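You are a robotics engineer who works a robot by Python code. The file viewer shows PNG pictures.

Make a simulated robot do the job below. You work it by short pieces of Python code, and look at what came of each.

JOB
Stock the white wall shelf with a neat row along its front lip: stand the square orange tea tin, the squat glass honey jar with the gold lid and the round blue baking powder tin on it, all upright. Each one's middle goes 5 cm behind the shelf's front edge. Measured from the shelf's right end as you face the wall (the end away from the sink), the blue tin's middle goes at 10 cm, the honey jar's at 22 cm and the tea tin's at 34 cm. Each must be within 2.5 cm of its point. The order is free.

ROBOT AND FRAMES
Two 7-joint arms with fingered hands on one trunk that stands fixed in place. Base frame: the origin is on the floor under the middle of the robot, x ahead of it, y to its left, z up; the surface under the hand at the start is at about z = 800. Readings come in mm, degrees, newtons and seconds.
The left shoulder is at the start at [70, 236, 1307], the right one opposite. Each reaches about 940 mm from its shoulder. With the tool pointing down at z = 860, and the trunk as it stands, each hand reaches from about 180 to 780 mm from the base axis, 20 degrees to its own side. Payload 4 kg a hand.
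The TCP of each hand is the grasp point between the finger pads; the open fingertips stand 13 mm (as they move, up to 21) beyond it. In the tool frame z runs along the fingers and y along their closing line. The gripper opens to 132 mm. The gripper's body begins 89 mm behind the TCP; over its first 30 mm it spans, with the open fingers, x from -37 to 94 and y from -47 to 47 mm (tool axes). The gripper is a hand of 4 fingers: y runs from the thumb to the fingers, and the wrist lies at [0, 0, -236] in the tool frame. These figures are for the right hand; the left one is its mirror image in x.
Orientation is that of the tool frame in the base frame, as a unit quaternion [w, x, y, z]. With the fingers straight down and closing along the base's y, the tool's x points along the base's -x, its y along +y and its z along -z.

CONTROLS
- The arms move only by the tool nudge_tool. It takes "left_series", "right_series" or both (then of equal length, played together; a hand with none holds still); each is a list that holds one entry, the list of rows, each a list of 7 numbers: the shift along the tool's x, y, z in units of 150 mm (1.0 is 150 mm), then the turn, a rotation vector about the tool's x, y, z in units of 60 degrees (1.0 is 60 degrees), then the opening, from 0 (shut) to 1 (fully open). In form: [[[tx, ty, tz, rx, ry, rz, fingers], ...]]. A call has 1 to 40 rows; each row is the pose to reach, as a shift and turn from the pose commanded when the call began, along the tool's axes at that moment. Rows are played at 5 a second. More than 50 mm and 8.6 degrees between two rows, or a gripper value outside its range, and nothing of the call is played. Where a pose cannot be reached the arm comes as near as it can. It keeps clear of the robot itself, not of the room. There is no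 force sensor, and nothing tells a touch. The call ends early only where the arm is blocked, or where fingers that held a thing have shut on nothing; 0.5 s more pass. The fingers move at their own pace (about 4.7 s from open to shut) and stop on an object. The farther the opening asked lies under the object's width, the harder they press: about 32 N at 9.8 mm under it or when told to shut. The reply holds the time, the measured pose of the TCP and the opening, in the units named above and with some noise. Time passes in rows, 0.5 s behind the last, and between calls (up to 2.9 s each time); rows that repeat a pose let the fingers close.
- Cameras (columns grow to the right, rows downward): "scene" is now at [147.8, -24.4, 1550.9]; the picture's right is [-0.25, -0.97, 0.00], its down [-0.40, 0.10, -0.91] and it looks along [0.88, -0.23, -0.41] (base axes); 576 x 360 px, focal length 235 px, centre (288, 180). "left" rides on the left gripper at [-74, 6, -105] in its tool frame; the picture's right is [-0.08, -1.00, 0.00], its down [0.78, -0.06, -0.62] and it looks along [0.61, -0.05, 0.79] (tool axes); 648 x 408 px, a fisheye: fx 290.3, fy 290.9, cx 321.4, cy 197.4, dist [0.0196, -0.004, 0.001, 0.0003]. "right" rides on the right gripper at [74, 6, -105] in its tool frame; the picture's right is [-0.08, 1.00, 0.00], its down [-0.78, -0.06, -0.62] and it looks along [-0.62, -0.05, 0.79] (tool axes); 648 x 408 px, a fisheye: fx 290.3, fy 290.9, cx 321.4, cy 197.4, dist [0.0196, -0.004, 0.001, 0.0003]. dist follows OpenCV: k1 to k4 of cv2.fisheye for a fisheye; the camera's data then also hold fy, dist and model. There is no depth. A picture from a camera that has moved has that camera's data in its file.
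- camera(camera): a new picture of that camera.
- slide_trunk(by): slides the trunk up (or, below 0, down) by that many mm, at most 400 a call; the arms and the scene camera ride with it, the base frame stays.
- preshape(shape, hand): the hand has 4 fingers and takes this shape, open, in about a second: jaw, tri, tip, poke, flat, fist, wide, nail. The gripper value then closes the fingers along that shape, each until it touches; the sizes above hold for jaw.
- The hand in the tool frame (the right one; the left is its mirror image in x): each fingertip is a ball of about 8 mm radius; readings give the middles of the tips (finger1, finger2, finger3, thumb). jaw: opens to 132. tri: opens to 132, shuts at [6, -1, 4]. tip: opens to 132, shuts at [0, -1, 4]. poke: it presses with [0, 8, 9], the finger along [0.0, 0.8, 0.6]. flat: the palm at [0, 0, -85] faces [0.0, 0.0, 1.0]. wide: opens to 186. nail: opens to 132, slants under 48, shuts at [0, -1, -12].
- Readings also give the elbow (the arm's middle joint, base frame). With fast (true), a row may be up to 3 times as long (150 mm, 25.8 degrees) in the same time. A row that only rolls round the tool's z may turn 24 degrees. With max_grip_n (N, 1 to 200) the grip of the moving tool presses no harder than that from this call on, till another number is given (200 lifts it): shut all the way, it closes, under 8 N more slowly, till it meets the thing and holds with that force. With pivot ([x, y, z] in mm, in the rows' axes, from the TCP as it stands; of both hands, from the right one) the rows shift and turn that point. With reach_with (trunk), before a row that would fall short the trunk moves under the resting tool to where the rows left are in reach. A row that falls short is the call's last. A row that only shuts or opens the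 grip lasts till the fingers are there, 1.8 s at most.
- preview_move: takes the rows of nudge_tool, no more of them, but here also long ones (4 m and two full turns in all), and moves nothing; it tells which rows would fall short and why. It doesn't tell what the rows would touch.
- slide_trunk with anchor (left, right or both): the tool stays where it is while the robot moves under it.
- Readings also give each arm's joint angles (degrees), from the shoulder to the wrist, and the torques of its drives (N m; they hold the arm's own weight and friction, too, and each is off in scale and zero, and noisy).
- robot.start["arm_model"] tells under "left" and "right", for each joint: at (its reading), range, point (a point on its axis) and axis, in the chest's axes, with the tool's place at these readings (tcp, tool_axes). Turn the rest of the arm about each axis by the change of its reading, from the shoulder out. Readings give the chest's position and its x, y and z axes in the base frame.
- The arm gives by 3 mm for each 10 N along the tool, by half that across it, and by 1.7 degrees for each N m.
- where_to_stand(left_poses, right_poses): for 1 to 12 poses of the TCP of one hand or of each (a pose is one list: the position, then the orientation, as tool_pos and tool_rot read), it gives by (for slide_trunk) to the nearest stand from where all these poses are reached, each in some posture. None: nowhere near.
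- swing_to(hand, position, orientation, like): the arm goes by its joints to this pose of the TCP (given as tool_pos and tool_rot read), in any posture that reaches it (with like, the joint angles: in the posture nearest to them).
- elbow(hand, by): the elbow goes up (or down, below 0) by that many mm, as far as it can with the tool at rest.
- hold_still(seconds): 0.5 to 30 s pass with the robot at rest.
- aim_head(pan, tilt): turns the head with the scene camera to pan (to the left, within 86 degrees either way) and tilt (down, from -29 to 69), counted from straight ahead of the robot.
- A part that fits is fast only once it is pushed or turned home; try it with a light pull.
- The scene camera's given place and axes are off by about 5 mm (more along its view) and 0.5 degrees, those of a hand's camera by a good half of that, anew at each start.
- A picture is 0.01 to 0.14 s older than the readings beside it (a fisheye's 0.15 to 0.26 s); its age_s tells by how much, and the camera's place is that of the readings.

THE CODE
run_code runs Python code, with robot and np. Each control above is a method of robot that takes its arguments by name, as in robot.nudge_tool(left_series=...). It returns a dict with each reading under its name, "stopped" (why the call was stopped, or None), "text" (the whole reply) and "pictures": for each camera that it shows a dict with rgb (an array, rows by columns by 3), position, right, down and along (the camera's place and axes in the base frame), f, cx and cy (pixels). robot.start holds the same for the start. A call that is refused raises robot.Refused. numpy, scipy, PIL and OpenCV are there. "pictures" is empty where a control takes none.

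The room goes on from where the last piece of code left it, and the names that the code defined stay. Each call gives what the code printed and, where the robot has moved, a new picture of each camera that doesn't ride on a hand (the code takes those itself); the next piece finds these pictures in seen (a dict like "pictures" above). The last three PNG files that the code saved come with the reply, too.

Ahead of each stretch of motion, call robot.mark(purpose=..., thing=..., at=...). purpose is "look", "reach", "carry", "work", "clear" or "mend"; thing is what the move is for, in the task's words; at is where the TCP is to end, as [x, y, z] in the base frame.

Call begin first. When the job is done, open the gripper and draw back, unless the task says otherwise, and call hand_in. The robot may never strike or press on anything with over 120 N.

Request:
begin()

```text
The code runs in /workdir/runs/start0.
clock: 0.0
left_tool_pos: [583.5, 234.6, 1292.7]
left_tool_rot: [0.0, 0.0, 1.0, 0.0]
left_gripper_width: 131.9
left_shape: jaw
left_fingertips: [[-23.1, 73.6, 5.5], [0.0, 74.4, 4.8], [22.2, 74.1, 4.6], [-0.1, -76.2, 4.4]]
left_joint angles: [143.7, 16.2, -139.4, 72.6, -83.7, 56.0, -143.9]
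left_joint torques: [23.69, -3.2, 4.48, -8.49, 0.06, -0.18, -0.15]
left_elbow: [287.0, 314.0, 1566.6]
right_tool_pos: [461.2, -236.2, 1293.3]
right_tool_rot: [0.001, 0.001, 1.0, 0.003]
right_gripper_width: 132.0
right_shape: jaw
right_fingertips: [[23.1, 73.4, 5.6], [0.7, 73.9, 4.9], [-23.0, 74.1, 5.0], [-0.4, -74.9, 3.6]]
right_joint angles: [-24.2, 146.3, 51.4, 105.0, -83.8, 50.2, 55.5]
right_joint torques: [12.95, 3.52, 6.65, -5.25, 0.06, -0.08, -0.09]
right_elbow: [212.0, -406.0, 1577.2]
trunk travel left (down, up): [-786.0, 154.0]
chest position: [5.9, 0.9, 1306.0]
chest axes: [[1.0, 0.0, -0.0034], [0.0, 1.0, 0.0002], [0.0034, -0.0002, 1.0]]
head pan, tilt: [-14.6, 24.0]
at 0 s; pictures: scene
```

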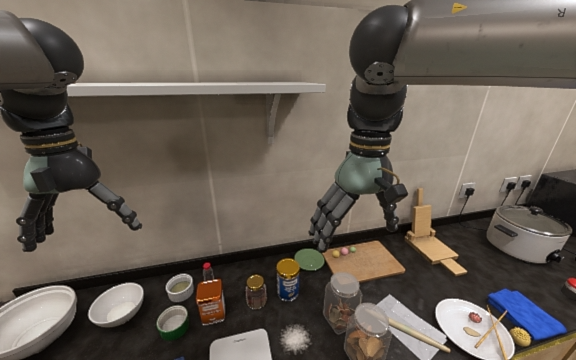

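```python
import numpy as np, cv2, json
from PIL import Image
np.set_printoptions(precision=3, suppress=True)
s=robot.start
for k,v in s.items():
    if k not in('pictures','text'): print(k, v)
def show(p,name,scale=2,crop=None):
    im=Image.fromarray(p['rgb'].astype(np.uint8))
    if crop: im=im.crop(crop)
    im=im.resize((int(im.width*scale),int(im.height*scale)),Image.LANCZOS); im.save(name)
P0=s['pictures']['scene']
print({k:v for k,v in P0.items() if k!='rgb'})
show(P0,'s.png',3)
L0=robot.camera(camera='left')['pictures']['left']; R0=robot.camera(camera='right')['pictures']['right']
print({k:v for k,v in L0.items() if k!='rgb'})
show(L0,'l.png',2);show(R0,'r.png',2)
```

```text
stopped None
clock 0.0
left_tool_pos [583.5, 234.6, 1292.7]
left_tool_rot [0.0, 0.0, 1.0, 0.0]
left_gripper_width 131.9
left_shape jaw
left_fingertips [[-23.1, 73.6, 5.5], [0.0, 74.4, 4.8], [22.2, 74.1, 4.6], [-0.1, -76.2, 4.4]]
left_joint angles [143.7, 16.2, -139.4, 72.6, -83.7, 56.0, -143.9]
left_joint torques [23.69, -3.2, 4.48, -8.49, 0.06, -0.18, -0.15]
left_elbow [287.0, 314.0, 1566.6]
right_tool_pos [461.2, -236.2, 1293.3]
right_tool_rot [0.001, 0.001, 1.0, 0.003]
right_gripper_width 132.0
right_shape jaw
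right_fingertips [[23.1, 73.4, 5.6], [0.7, 73.9, 4.9], [-23.0, 74.1, 5.0], [-0.4, -74.9, 3.6]]
right_joint angles [-24.2, 146.3, 51.4, 105.0, -83.8, 50.2, 55.5]
right_joint torques [12.95, 3.52, 6.65, -5.25, 0.06, -0.08, -0.09]
right_elbow [212.0, -406.0, 1577.2]
trunk travel left (down, up) [-786.0, 154.0]
chest position [5.9, 0.9, 1306.0]
chest axes [[1.0, 0.0, -0.0034], [0.0, 1.0, 0.0002], [0.0034, -0.0002, 1.0]]
head pan, tilt [-14.6, 24.0]
arm_model {'left': {'at': [143.73, 16.16, -139.44, 72.63, -83.72, 55.96, -143.85], 'range': [[-66.0, 170.0], [-23.0, 147.0], [-147.0, 147.0], [2.0, 144.0], [-84.0, 84.0], [-115.0, 115.0], [-172.0, 172.0]], 'point': [[65.6, 162.6, 0.5], [65.6, 235.8, 0.4], [124.5, 264.9, 81.3], [284.7, 313.0, 260.6], [534.9, 183.4, 271.1], [573.5, 235.9, 227.4], [573.9, 235.9, 172.4]], 'axis': [[0.0, -1.0, 0.0002], [-0.8082, 0.0001, 0.5889], [-0.5656, -0.2785, -0.7762], [0.4011, 0.7295, -0.554], [-0.3248, -0.4522, -0.8307], [-0.8075, 0.5898, -0.0054], [-0.0065, 0.0003, 1.0]], 'slides': [False, False, False, False, False, False, False], 'tcp': [575.0, 235.8, -8.9], 'tool_axes': [[-1.0, 0.0, -0.0065], [0.0, 1.0, -0.0003], [0.0065, -0.0003, -1.0]]}, 'right': {'at': [-24.23, 146.35, 51.38, 105.0, -83.76, 50.17, 55.45], 'range': [[-66.0, 170.0], [-23.0, 147.0], [-147.0, 147.0], [2.0, 144.0], [-84.0, 84.0], [-115.0, 115.0], [-172.0, 172.0]], 'point': [[65.6, -161.9, 0.5], [65.6, -235.2, 0.6], [100.9, -292.9, 79.8], [206.8, -407.2, 269.1], [400.5, -202.5, 276.4], [450.6, -236.5, 226.4], [451.1, -236.2, 171.4]], 'axis': [[0.0, -1.0, 0.0002], [-0.9133, 0.0001, 0.4073], [0.339, -0.554, 0.7604], [-0.5727, 0.5197, 0.634], [0.5206, -0.3668, 0.771], [0.5672, 0.8235, 0.0088], [0.009, 0.0045, -0.9999]], 'slides': [False, False, False, False, False, False, False],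 'tcp': [452.7, -235.4, -9.9], 'tool_axes': [[-1.0, 0.0002, -0.009], [0.0001, 1.0, 0.0045], [0.009, 0.0045, -0.9999]]}}
{'position': array([ 147.8,  -24.4, 1550.9]), 'right': array([-0.252, -0.968,  0.001]), 'down': array([-0.397,  0.103, -0.912]), 'along': array([ 0.883, -0.23 , -0.409]), 'f': 234.6, 'cx': 288.0, 'cy': 180.0, 'age_s': 0.111}
{'position': array([ 656.1,  240.2, 1399.4]), 'right': array([ 0.078, -0.997, -0.002]), 'down': array([-0.785, -0.062,  0.617]), 'along': array([-0.615, -0.047, -0.787]), 'f': 290.3, 'cx': 321.4, 'cy': 197.4, 'fy': 290.9, 'dist': array([ 0.02 , -0.004,  0.001,  0.   ]), 'model': 'fisheye', 'age_s': 0.222}
at 0 s; pictures: s.png, l.png, r.png
```

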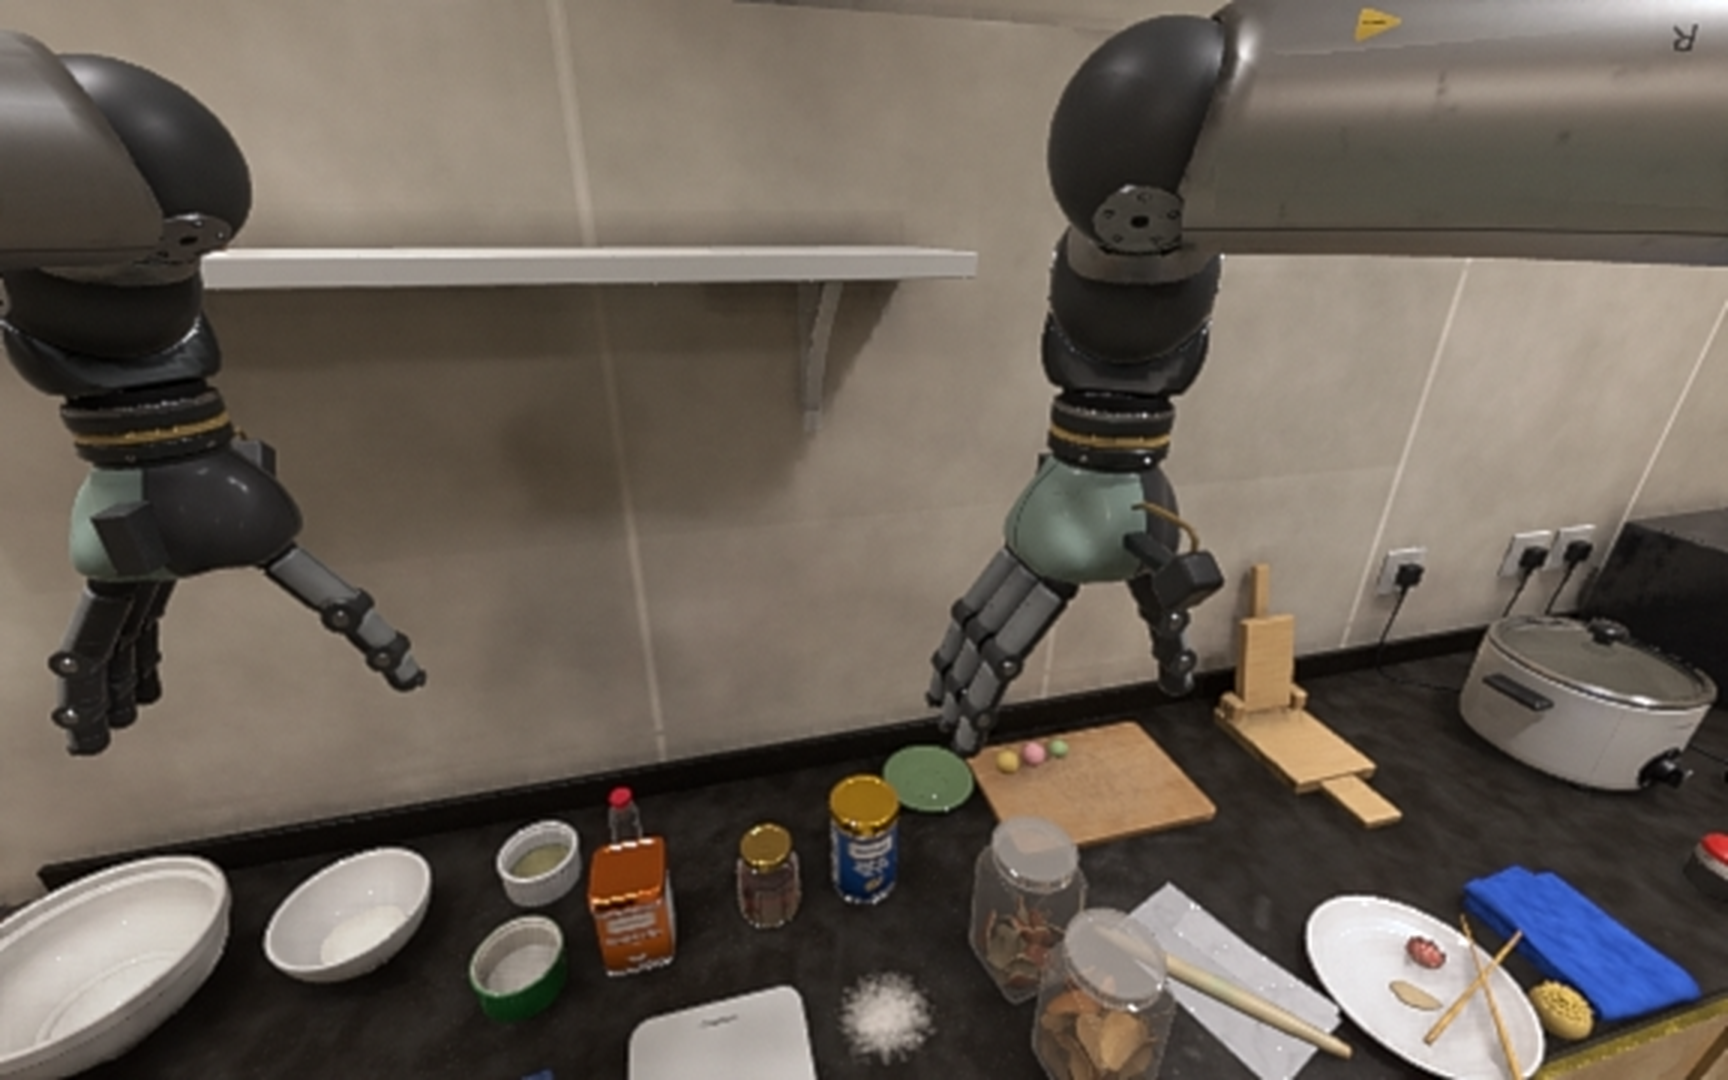

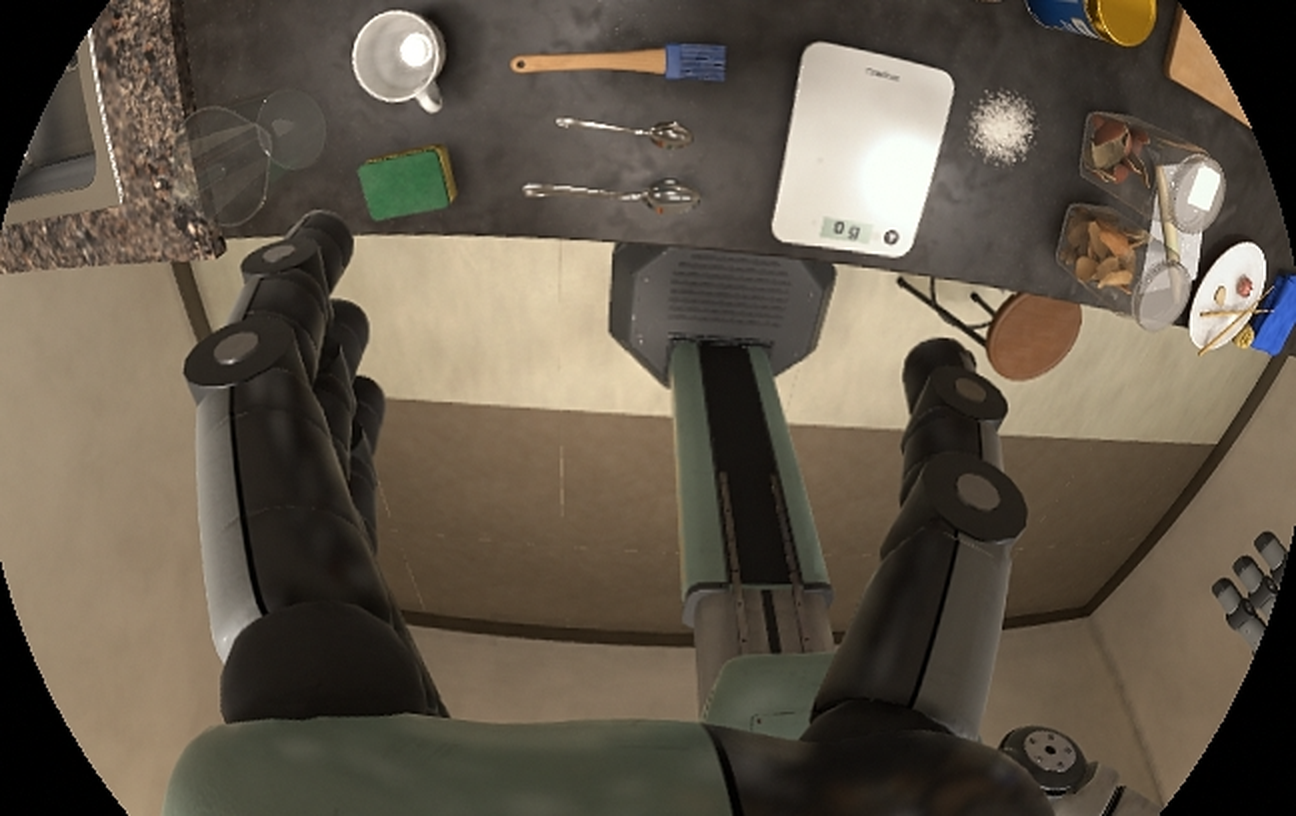

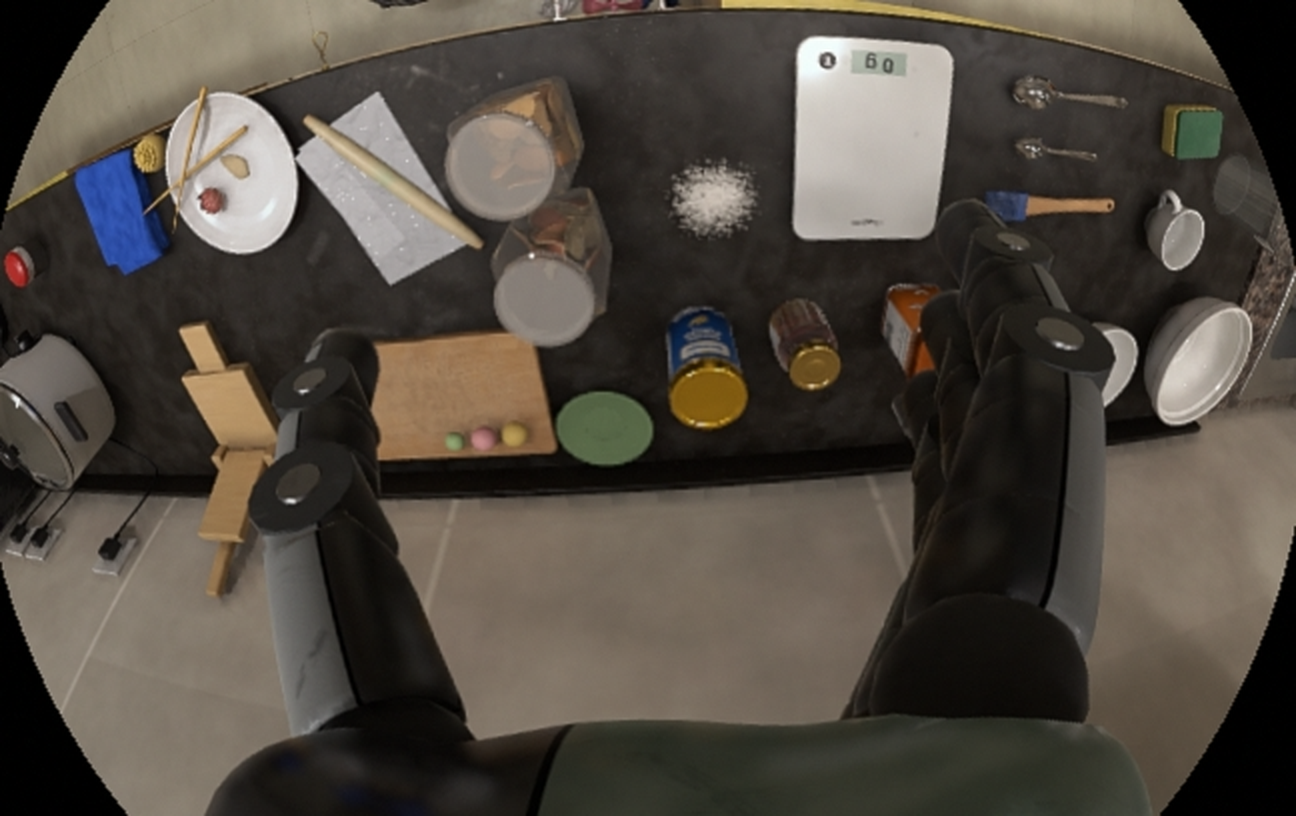

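```python
from scipy.spatial.transform import Rotation as Rot, Slerp
from PIL import ImageDraw
def camR(p): return np.array([p['right'],p['down'],p['along']]).T
def ray(p,u,v):
    if p.get('model')=='fisheye':
        K=np.array([[p['f'],0,p['cx']],[0,p['fy'],p['cy']],[0,0,1.]])
        x=(u-p['cx'])/p['f']; y=(v-p['cy'])/p['fy']; td=np.hypot(x,y); k=p['dist']; t=td
        for _ in range(20): t=td/(1+k[0]*t**2+k[1]*t**4+k[2]*t**6+k[3]*t**8)
        d=np.array([np.sin(t)*x/td,np.sin(t)*y/td,np.cos(t)]) if td>1e-9 else np.array([0,0,1.])
    else: d=np.array([(u-p['cx'])/p['f'],(v-p['cy'])/p['f'],1.])
    d=camR(p)@d; return np.array(p['position'],float),d/np.linalg.norm(d)
def proj(p,X):
    X=np.atleast_2d(np.array(X,float)); c=(X-np.array(p['position']))@camR(p)
    if p.get('model')=='fisheye':
        r=np.hypot(c[:,0],c[:,1]); t=np.arctan2(r,c[:,2]); k=p['dist']; td=t*(1+k[0]*t**2+k[1]*t**4+k[2]*t**6+k[3]*t**8)
        return np.c_[p['cx']+p['f']*td*c[:,0]/r,p['cy']+p['fy']*td*c[:,1]/r]
    return np.c_[p['cx']+p['f']*c[:,0]/c[:,2],p['cy']+p['f']*c[:,1]/c[:,2]]
def onplane(p,u,v,val,ax=2):
    o,d=ray(p,u,v); return o+d*(val-o[ax])/d[ax]
def tri(*obs):
    A=np.zeros((3,3));b=np.zeros(3);rs=[]
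    for p,u,v in obs:
        o,d=ray(p,u,v); M=np.eye(3)-np.outer(d,d);A+=M;b+=M@o;rs.append((o,M))
    X=np.linalg.solve(A,b); return X,[round(float(np.linalg.norm(M@(X-o))),1) for o,M in rs]
def zoom(p,name,crop,scale=8,lines=None,grid=10):
    im=Image.fromarray(np.clip(p['rgb'],0,255).astype(np.uint8)).crop(crop)
    im=im.resize((im.width*scale,im.height*scale),Image.BICUBIC); d=ImageDraw.Draw(im)
    if grid:
        for u in range((crop[0]//grid+1)*grid,crop[2],grid):
            x=(u-crop[0])*scale; d.line([x,0,x,8],fill='yellow'); d.text((x+2,8),str(u),fill='yellow')
        for v in range((crop[1]//grid+1)*grid,crop[3],grid):
            y=(v-crop[1])*scale; d.line([0,y,8,y],fill='yellow'); d.text((10,y-4),str(v),fill='yellow')
    for L in (lines or []):
        q=(proj(p,L)-np.array(crop[:2]))*scale; d.line([tuple(a) for a in q],fill=(0,255,0),width=1)
    im.save(name)
def avg(cam,n=6):
    ps=[robot.camera(camera=cam)['pictures'][cam] for _ in range(n)]
    p=dict(ps[-1]); p['rgb']=np.mean([q['rgb'].astype(float) for q in ps],0)
    for k in('position','right','down','along'): p[k]=np.mean([q[k] for q in ps],0)
    return p
S0=avg('scene');R0=avg('right');L0=avg('left')
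print(S0['position'],R0['position'],L0['position'])
zoom(S0,'a.png',(180,240,320,340),10)
zoom(R0,'b.png',(320,125,480,230),9)
zoom(S0,'c.png',(230,60,350,150),10)
```

```text
[ 147.8  -24.4 1550.9] [ 388.6 -230.2 1398.9] [ 656.1  240.2 1399.4]
at 0 s; pictures: a.png, b.png, c.png
```

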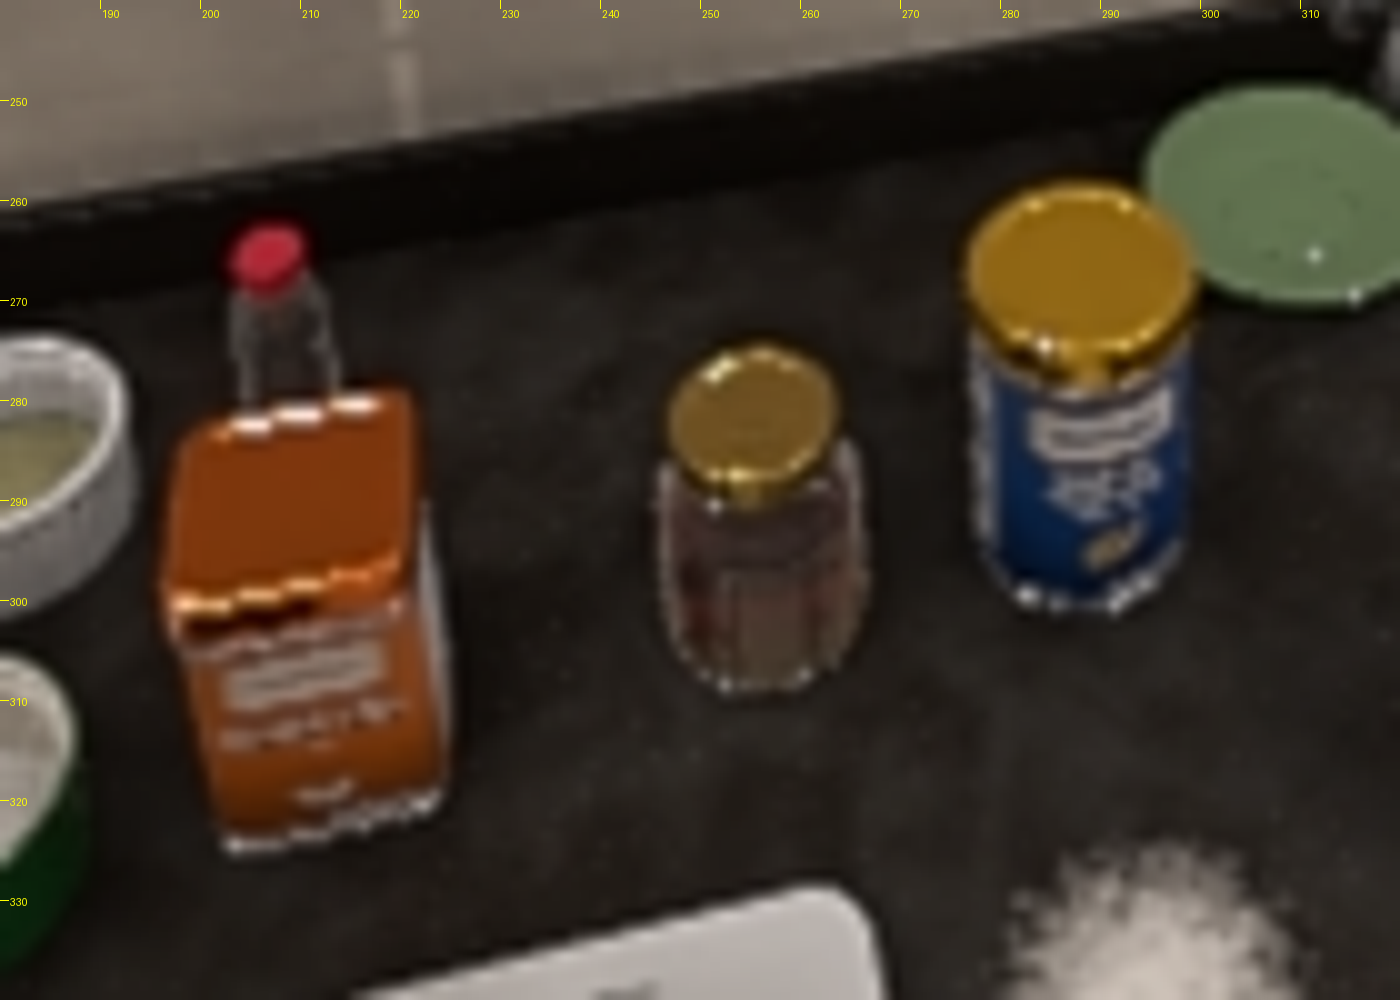

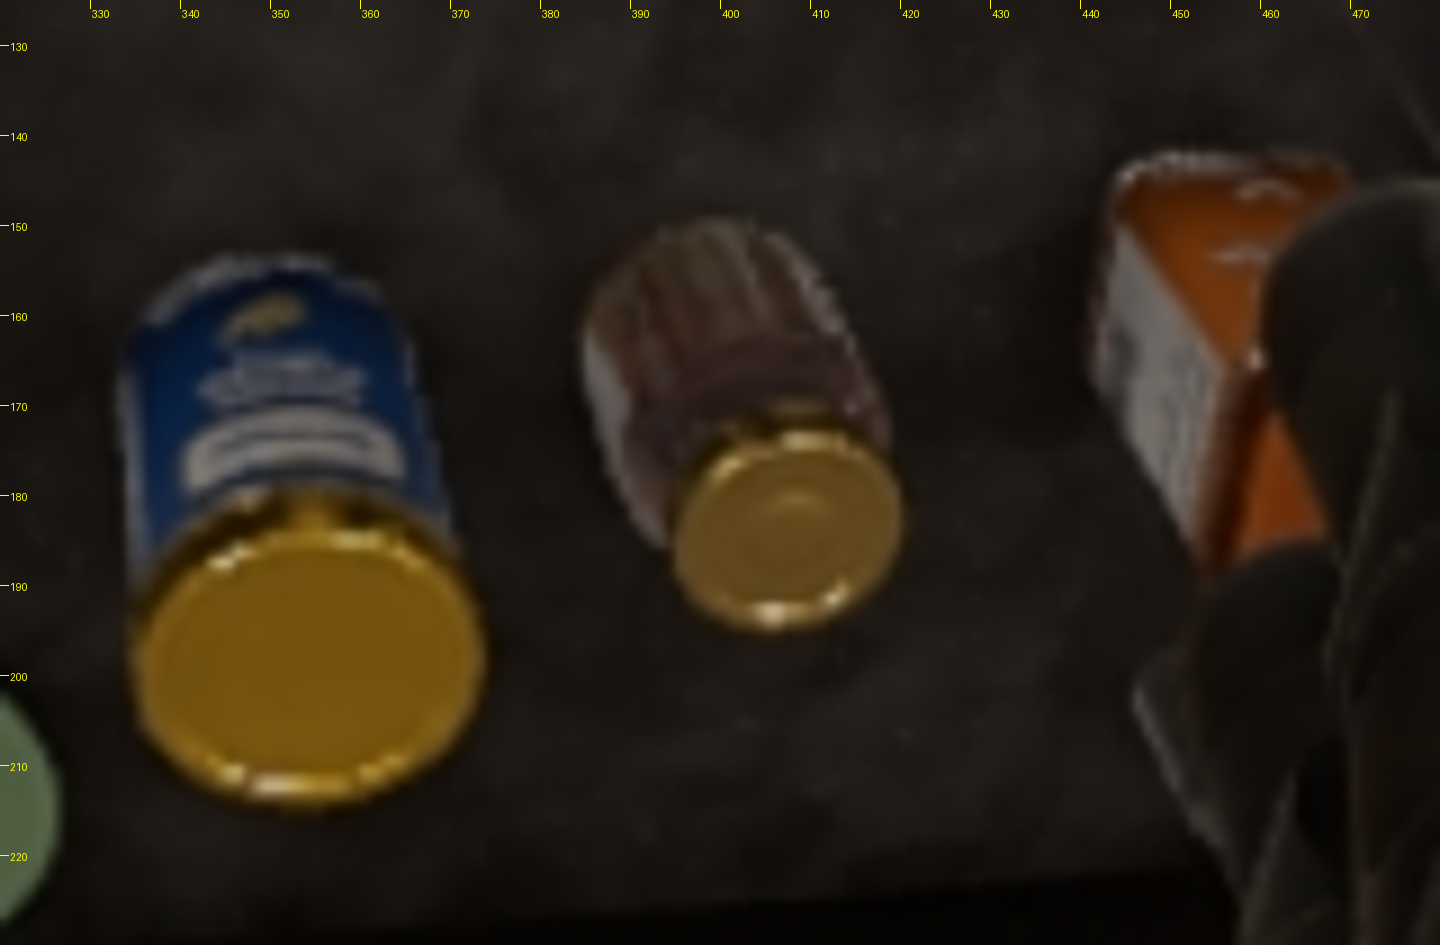

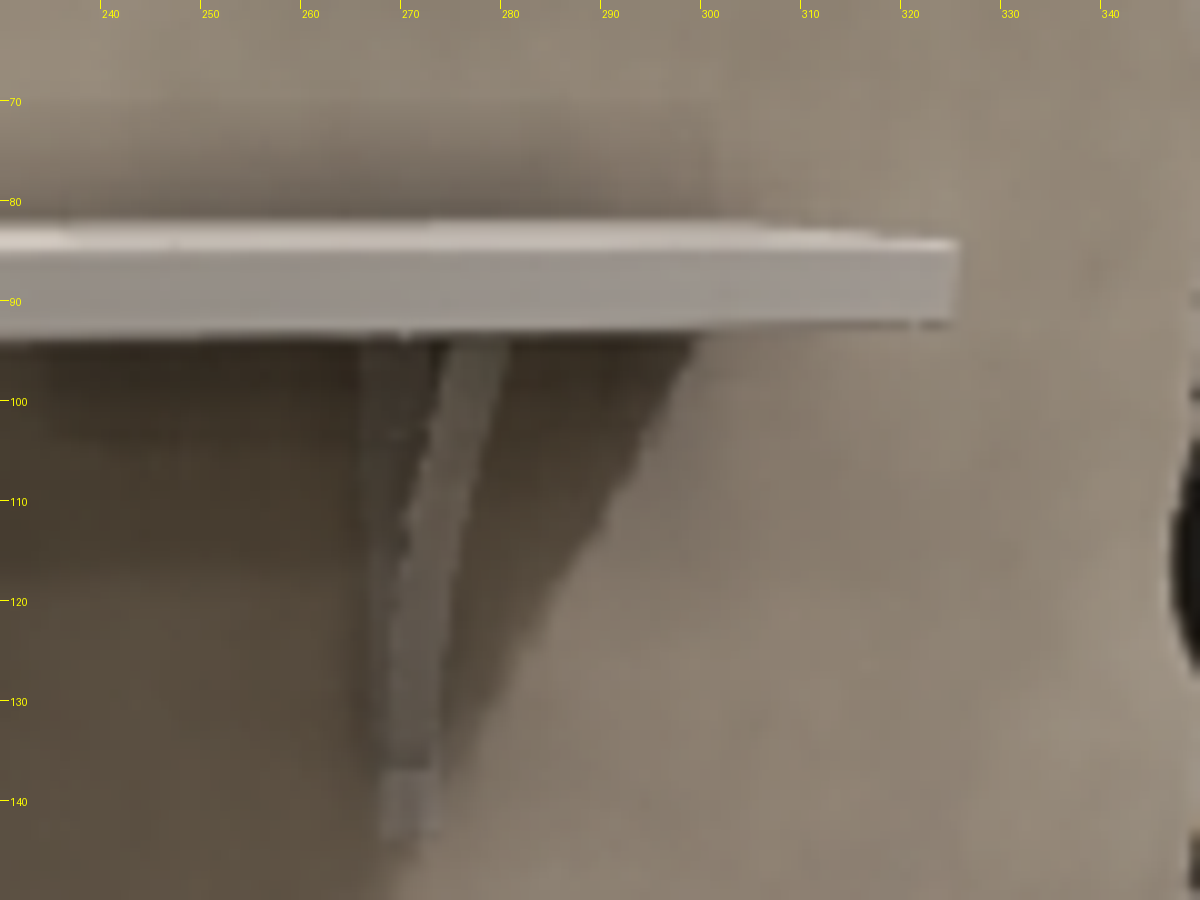

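```python
print('blue top',tri((S0,288.1,266.9),(R0,354.4,199.0)))
print('honey top',tri((S0,255.3,281.3),(R0,407.6,183.8)))
print('salt',tri((S0,886/3,1015/3),(R0,713/2,199/2),(L0,1002/2,127/2)))
print('pink',tri((S0,1033/3,753/3),(R0,484/2,438/2)))
print('yellow',tri((S0,1008/3,762/3),(R0,514/2,434/2)))
print('green plate',tri((S0,928/3,779/3),(R0,605/2,428/2)))
print('jar1 top',tri((S0,1033/3,846/3),(R0,544/2,302/2),(L0,1203/2,192/2)))
print('jar2 top',tri((S0,1115/3,952/3),(R0,499/2,167/2),(L0,1163/2,297/2)))
print('scale text',tri((S0,718/3,1021/3),(R0,866/2,222/2),(L0,882/2,74/2)))
print('scale btn',tri((R0,827/2,61/2),(L0,891/2,237/2)))
print('tea FR top',tri((S0,220.5,296.8),(R0,459.5,165)))
print('tea FR bot',tri((S0,224.5,320.5),(R0,444,144)))
print('plug1',tri((S0,1409/3,575/3),(R0,111/2,549/2)))
print('tile line 1 bottom',tri((S0,662/3,761/3),(R0,870/2,474/2)))
print('tile line 2 bottom',tri((S0,1044/3,699/3),(R0,456/2,499/2)))
print('tile line 3 bottom',tri((S0,1344/3,649/3),(R0,176/2,497/2)))
print('board corner',tri((S0,965/3,754/3),(R0,555/2,452/2)))
print('press top',tri((S0,1261/3,567/3),(R0,215/2,595/2)))
print('pin end',tri((S0,1350/3,1052/3),(R0,306/2,120/2)))
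for n,(u,v) in dict(FRtop=(325.9,84.3),FRbot=(325.2,92.5),BRtop=(303,82),Ltop=(70,86.8),Lbot=(70,96.7),brk=(270.5,144)).items():
    print(n,[onplane(S0,u,v,x,0) for x in (700,750,800,900)])
```

```text
blue top (array([ 774.519, -187.289,  916.881]), [2.0, 2.0])
honey top (array([762.276, -65.703, 891.797]), [1.5, 1.5])
salt (array([ 598.422, -167.093,  796.57 ]), [3.7, 1.5, 2.9])
pink (array([ 908.906, -491.043,  809.058]), [0.9, 0.9])
yellow (array([ 908.012, -448.328,  803.146]), [2.3, 2.3])
green plate (array([ 909.024, -319.835,  799.536]), [2.8, 2.8])
jar1 top (array([ 623.492, -331.227,  966.024]), [4.0, 2.5, 6.4])
jar2 top (array([ 498.754, -346.561,  964.612]), [2.4, 0.5, 2.2])
scale text (array([622.674,   2.321, 817.001]), [3.5, 1.2, 2.7])
scale btn (array([448.775, -52.925, 821.545]), [0.8, 0.8])
tea FR top (array([718.052,  50.033, 898.818]), [1.5, 1.5])
tea FR bot (array([719.786,  51.388, 789.895]), [3.5, 3.5])
plug1 (array([  988.764, -1248.878,   982.295]), [2.8, 2.8])
tile line 1 bottom (array([994.498,  57.181, 843.748]), [1.9, 1.9])
tile line 2 bottom (array([1031.184, -572.419,  808.735]), [3.3, 3.3])
tile line 3 bottom (array([ 1050.678, -1239.267,   789.431]), [3.1, 3.1])
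board corner (array([ 964.238, -401.845,  782.691]), [3.2, 3.2])
press top (array([ 962.266, -886.497, 1057.473]), [4.7, 4.7])
pin end (array([ 446.723, -609.531,  788.321]), [0.3, 0.3])
FRtop [array([ 700.   , -259.993, 1530.409]), array([ 750.   , -281.326, 1528.554]), array([ 800.   , -302.658, 1526.699]), array([ 900.   , -345.322, 1522.988])]
FRbot [array([ 700.   , -259.502, 1512.364]), array([ 750.   , -280.79 , 1508.875]), array([ 800.   , -302.078, 1505.386]), array([ 900.   , -344.653, 1498.407])]
BRtop [array([ 700.   , -203.505, 1535.728]), array([ 750.   , -219.723, 1534.354]), array([ 800.  , -235.94, 1532.98]), array([ 900.   , -268.375, 1530.232])]
Ltop [array([ 700.   ,  247.874, 1530.263]), array([ 750.   ,  272.527, 1528.395]), array([ 800.   ,  297.181, 1526.526]), array([ 900.   ,  346.488, 1522.789])]
Lbot [array([ 700.   ,  253.397, 1513.085]), array([ 750.   ,  278.551, 1509.661]), array([ 800.   ,  303.704, 1506.237]), array([ 900.   ,  354.012, 1499.389])]
brk [array([ 700.   , -124.037, 1396.245]), array([ 750.   , -133.059, 1382.241]), array([ 800.   , -142.081, 1368.238]), array([ 900.   , -160.125, 1340.231])]
at 0 s; pictures: none, as the robot has not moved
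```

```python
robot.mark(purpose='look',thing='white wall shelf and the room above it',at=[461.2,-236.2,1293.3])
r=robot.aim_head(pan=-10,tilt=3)
print(r['text'])
S1=avg('scene'); show(S1,'s.png',3)
```

```text
clock: 1.2
left_tool_pos: [583.2, 234.8, 1293.1]
left_tool_rot: [-0.001, 0.0, 1.0, 0.0]
left_gripper_width: 131.9
left_shape: jaw
left_fingertips: [[-23.1, 73.6, 5.5], [0.0, 74.4, 4.8], [22.2, 74.1, 4.6], [-0.1, -76.2, 4.4]]
left_joint angles: [143.8, 16.1, -139.6, 72.5, -83.8, 56.1, -144.0]
left_joint torques: [23.75, -3.58, 4.46, -8.52, 0.0, -0.16, -0.1]
left_elbow: [288.4, 310.7, 1567.9]
right_tool_pos: [461.7, -236.3, 1293.5]
right_tool_rot: [0.001, 0.001, 1.0, 0.003]
right_gripper_width: 132.0
right_shape: jaw
right_fingertips: [[23.1, 73.4, 5.6], [0.7, 73.9, 4.9], [-23.0, 74.1, 5.0], [-0.4, -74.9, 3.6]]
right_joint angles: [-24.3, 146.5, 51.3, 104.8, -83.8, 50.3, 55.3]
right_joint torques: [13.12, 3.99, 6.52, -5.6, 0.09, -0.11, -0.07]
right_elbow: [210.4, -406.9, 1574.4]
trunk travel left (down, up): [-786.0, 154.0]
chest position: [5.9, 0.8, 1306.0]
chest axes: [[1.0, 0.0, -0.0034], [0.0, 1.0, 0.0003], [0.0034, -0.0003, 1.0]]
head pan, tilt: [-10.1, 3.0]
at 1 s; pictures: scene, s.png
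```

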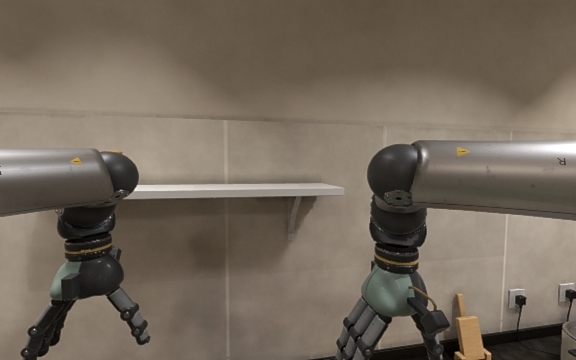

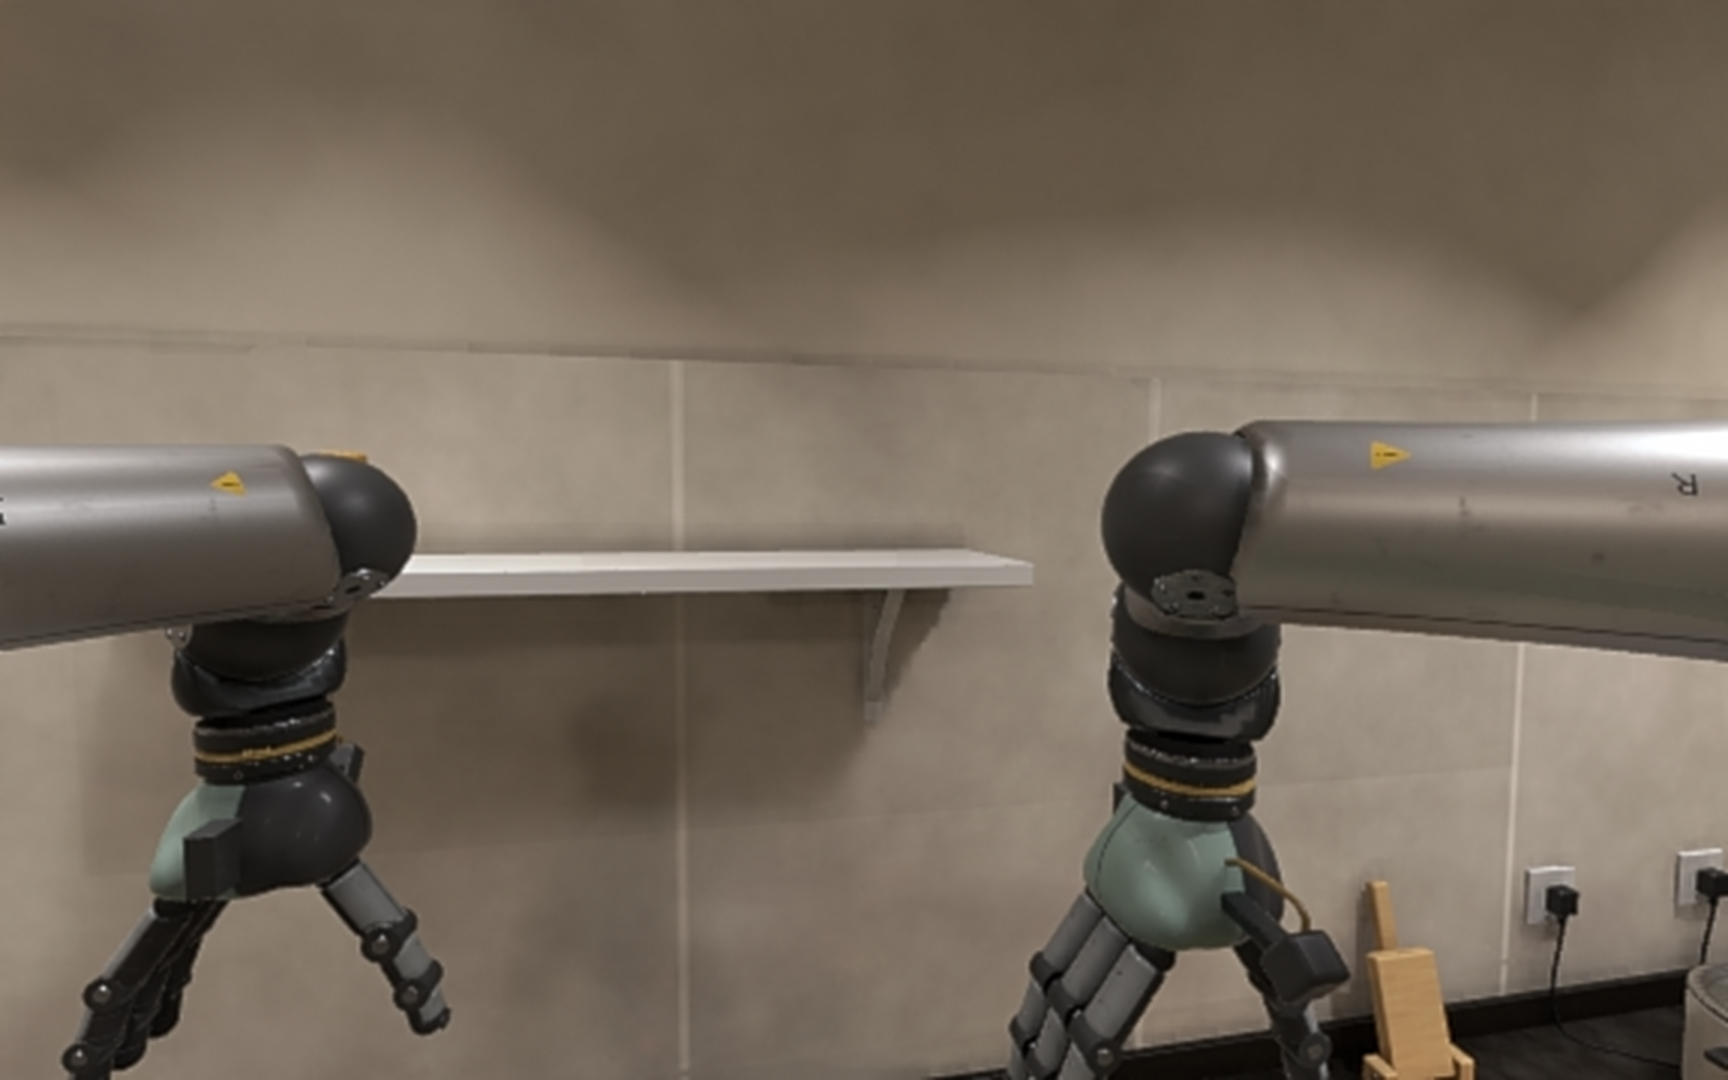

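```python
print(S1['position'])
zoom(S1,'c.png',(270,165,360,250),12)
print('FRtop',tri((S0,325.9,84.3),(S1,1033/3,565/3)))
print('thing on shelf',[onplane(S1,365/3,455/3,x,0) for x in (820,900,950)])
AM=robot.start['arm_model']
def fk(hand,q,pts=False):
    m=AM[hand]; R=np.eye(3); t=np.zeros(3); out=[]
    for i in range(7):
        a=np.array(m['axis'][i]);a=a/np.linalg.norm(a);p=np.array(m['point'][i])
        out.append(R@p+t)
        Ri=Rot.from_rotvec(a*np.radians(q[i]-m['at'][i])).as_matrix()
        t=R@(p-Ri@p)+t; R=R@Ri
    P=R@np.array(m['tcp'])+t; T=R@np.array(m['tool_axes']).T
    return (P,T,np.array(out)) if pts else (P,T)
print(fk('right',r['right_joint angles']))
print(fk('right',[0,0,0,2,0,0,0],True)); print(fk('left',[0,0,0,2,0,0,0],True))
print(fk('right',[0,0,0,90,0,0,0])); print(fk('left',[0,0,0,90,0,0,0]))
```

```text
[ 148.7  -17.  1586.1]
FRtop (array([ 733.629, -273.648, 1529.065]), [0.6, 0.6])
thing on shelf [array([ 820.   ,  297.707, 1624.715]), array([ 900.   ,  335.211, 1629.316]), array([ 950.   ,  358.651, 1632.193])]
(array([ 453.034, -235.242,   -9.886]), array([[-1.   ,  0.   ,  0.007],
       [ 0.   ,  1.   ,  0.005],
       [-0.007,  0.005, -1.   ]]))
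(array([  89.511, -235.383, -942.376]), array([[ 0.   ,  0.999,  0.038],
       [ 1.   ,  0.   , -0.   ],
       [-0.   ,  0.038, -0.999]]), array([[  65.6  , -161.9  ,    0.5  ],
       [  65.565, -235.2  ,    0.592],
       [  65.906, -235.218, -103.561],
       [  98.134, -235.219, -346.615],
       [  77.48 , -235.336, -627.77 ],
       [  80.478, -235.327, -706.237],
       [  82.604, -235.383, -761.199]]))
(array([  89.615,  235.798, -942.486]), array([[-0.   ,  0.999,  0.038],
       [ 1.   ,  0.   , -0.   ],
       [-0.   ,  0.038, -0.999]]), array([[  65.6  ,  162.6  ,    0.5  ],
       [  65.55 ,  235.8  ,    0.554],
       [  65.939,  235.861, -103.66 ],
       [  98.183,  235.815, -346.737],
       [  77.578,  235.773, -627.952],
       [  80.613,  235.729, -706.353],
       [  82.689,  235.745, -761.315]]))
(array([ 693.231, -235.323, -376.024]), array([[ 0.   , -0.003,  1.   ],
       [ 1.   ,  0.   , -0.   ],
       [-0.   ,  1.   ,  0.003]]))
(array([ 693.27 ,  235.967, -376.092]), array([[-0.   , -0.004,  1.   ],
       [ 1.   ,  0.   ,  0.   ],
       [-0.   ,  1.   ,  0.004]]))
at 1 s; pictures: c.png
```

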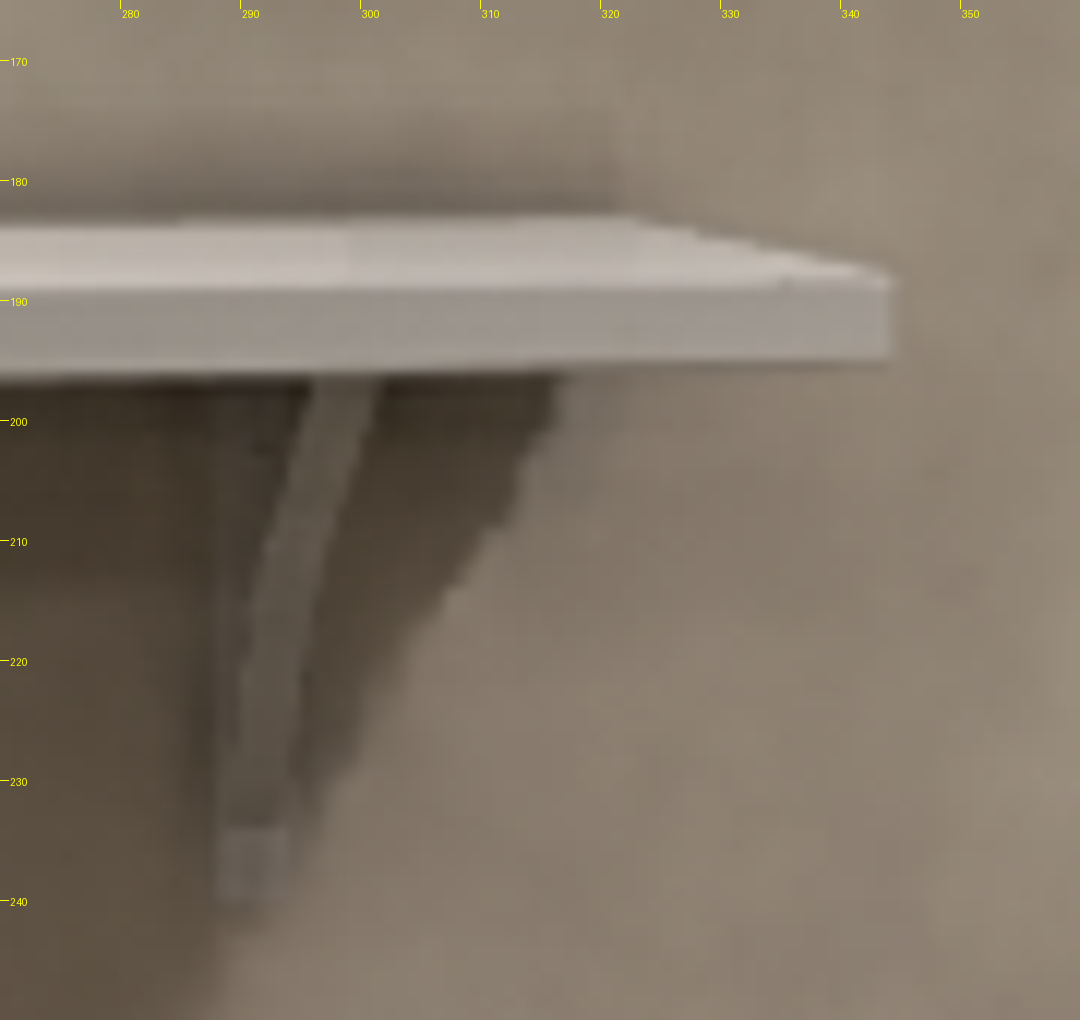

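```python
from scipy.optimize import least_squares
CH=np.array([5.9,0.85,1306.]); CA=np.array(r['chest axes']).T
def Rside(hand,pitch,yaw):
    p,y=np.radians([pitch,yaw]); z=np.array([np.cos(p)*np.cos(y),np.cos(p)*np.sin(y),-np.sin(p)])
    yy=np.array([-np.sin(y),np.cos(y),0])*(1 if hand=='left' else -1)
    return np.c_[np.cross(yy,z),yy,z]
def quat(R): q=Rot.from_matrix(R).as_quat(); return [float(q[3]),float(q[0]),float(q[1]),float(q[2])]
def Rq(q): return Rot.from_quat([q[1],q[2],q[3],q[0]]).as_matrix()
def fkb(hand,q,dz=0):
    P,T,pts=fk(hand,q,True); c=CH+[0,0,dz]
    return CA@P+c,CA@T,pts@CA.T+c
def ik(hand,P,R,q0,dz=0,w=0.02,qref=None):
    rg=np.array(AM[hand]['range']); q0=np.clip(q0,rg[:,0]+.01,rg[:,1]-.01); qref=q0 if qref is None else np.array(qref)
    def f(q):
        p,T,_=fkb(hand,q,dz); E=T@R.T
        return np.r_[p-P,300*Rot.from_matrix(E).as_rotvec(),w*(q-qref)]
    s=least_squares(f,q0,bounds=(rg[:,0],rg[:,1]),max_nfev=60)
    return s.x,np.linalg.norm(s.fun[:6])
qn=[0,20,0,90,0,0,0]
for hand,pts in (('right',[(774,-187,865),(848,-201,1595),(700,-200,1630),(700,-200,1300),(762,-66,850),(848,-81,1580),(753,88,860),(848,39,1590)]),('left',[(753,88,860),(848,39,1590),(700,40,1300),(762,-66,850),(848,-81,1580)])):
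    for pitch in (15,30):
        for P in pts:
            best=None
            for q7 in (-90,90):
                q,e=ik(hand,np.array(P),Rside(hand,pitch,0),np.array([30,20,0,80,0,0,q7]),qref=[30,30,0,80,0,0,q7])
                c=e+0.001*np.abs(q[[2,4]]).sum()
                if best is None or c<best[0]: best=(c,q,e)
            print(hand,pitch,P,best[1].round(),round(best[2],1),'elbow',fkb(hand,best[1])[2][3].round())
```

```text
right 15 (774, -187, 865) [ 15.   1. -10.  71.   9. -12.  94.] 0.0 elbow [ 193. -232.  980.]
right 15 (848, -201, 1595) [ 94.  -1.  -4.  57.  -1. -75.  95.] 0.0 elbow [ 416. -225. 1360.]
right 15 (700, -200, 1630) [  90.   -1.   -5.   87.    2. -102.   92.] 0.0 elbow [ 419. -227. 1336.]
right 15 (700, -200, 1300) [ 37.   8. -11. 120.   5. -82.  99.] 0.0 elbow [ 305. -275. 1051.]
right 15 (762, -66, 850) [ 17. -12. -15.  63.  19.  -6.  86.] 0.0 elbow [ 198. -156.  991.]
right 15 (848, -81, 1580) [ 95.  -8. -16.  52.   8. -74. 100.] 0.0 elbow [ 410. -176. 1365.]
right 15 (753, 88, 860) [ 31. -23. -35.  35.  39.  -3. 102.] 0.1 elbow [ 252.  -82. 1050.]
right 15 (848, 39, 1590) [110. -20. -20.  23.  10. -62. 109.] 0.1 elbow [ 365. -103. 1442.]
right 30 (774, -187, 865) [ 19.   2. -12.  76.   7. -35.  96.] 0.0 elbow [ 214. -241.  988.]
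right 30 (848, -201, 1595) [113.  -2.  -2.  25.  -0. -78.  93.] 0.0 elbow [ 380. -219. 1468.]
right 30 (700, -200, 1630) [ 100.   -2.   -3.   70.    2. -111.   92.] 0.0 elbow [ 407. -221. 1400.]
right 30 (700, -200, 1300) [  47.    3.   -8.  113.    5. -100.   94.] 0.0 elbow [ 347. -247. 1093.]
right 30 (762, -66, 850) [ 20. -10. -18.  68.  22. -30.  87.] 0.0 elbow [ 217. -164.  997.]
right 30 (848, -81, 1580) [119. -12.  -7.  11.   0. -70. 104.] 1.0 elbow [ 354. -159. 1497.]
right 30 (753, 88, 860) [ 31. -23. -31.  46.  37. -24.  94.] 0.0 elbow [ 255.  -84. 1050.]
right 30 (848, 39, 1590) [119. -20. -12.  10.  -0. -68. 113.] 34.0 elbow [ 339. -108. 1490.]
left 15 (753, 88, 860) [ 14.  -9. -16.  70.  18.  -9.  87.] 0.0 elbow [184. 175. 982.]
left 15 (848, 39, 1590) [100. -12. -18.  44.  10. -71. 101.] 0.0 elbow [ 399.  153. 1392.]
left 15 (700, 40, 1300) [ 61.  18. -53. 111.  13. -89. 132.] 0.0 elbow [ 377.  322. 1161.]
left 15 (762, -66, 850) [ 30. -23. -27.  36.  35.   2.  96.] 0.0 elbow [ 251.   88. 1047.]
left 15 (848, -81, 1580) [115. -23. -28.  13.  -4. -57. 129.] 7.0 elbow [ 344.   88. 1465.]
left 30 (753, 88, 860) [ 18.  -7. -19.  74.  21. -33.  88.] 0.0 elbow [206. 183. 989.]
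left 30 (848, 39, 1590) [120. -15.  -9.  10.   0. -69. 107.] 14.3 elbow [ 347.  142. 1498.]
left 30 (700, 40, 1300) [  57.    3.  -34.  105.    5. -101.  119.] 0.0 elbow [ 379.  237. 1141.]
left 30 (762, -66, 850) [ 31. -22. -28.  45.  34. -22.  92.] 0.0 elbow [ 257.   94. 1048.]
left 30 (848, -81, 1580) [118. -23. -14.  11.  -2. -67. 118.] 43.9 elbow [ 337.   94. 1482.]
at 1 s; pictures: none, as the robot has not moved
```

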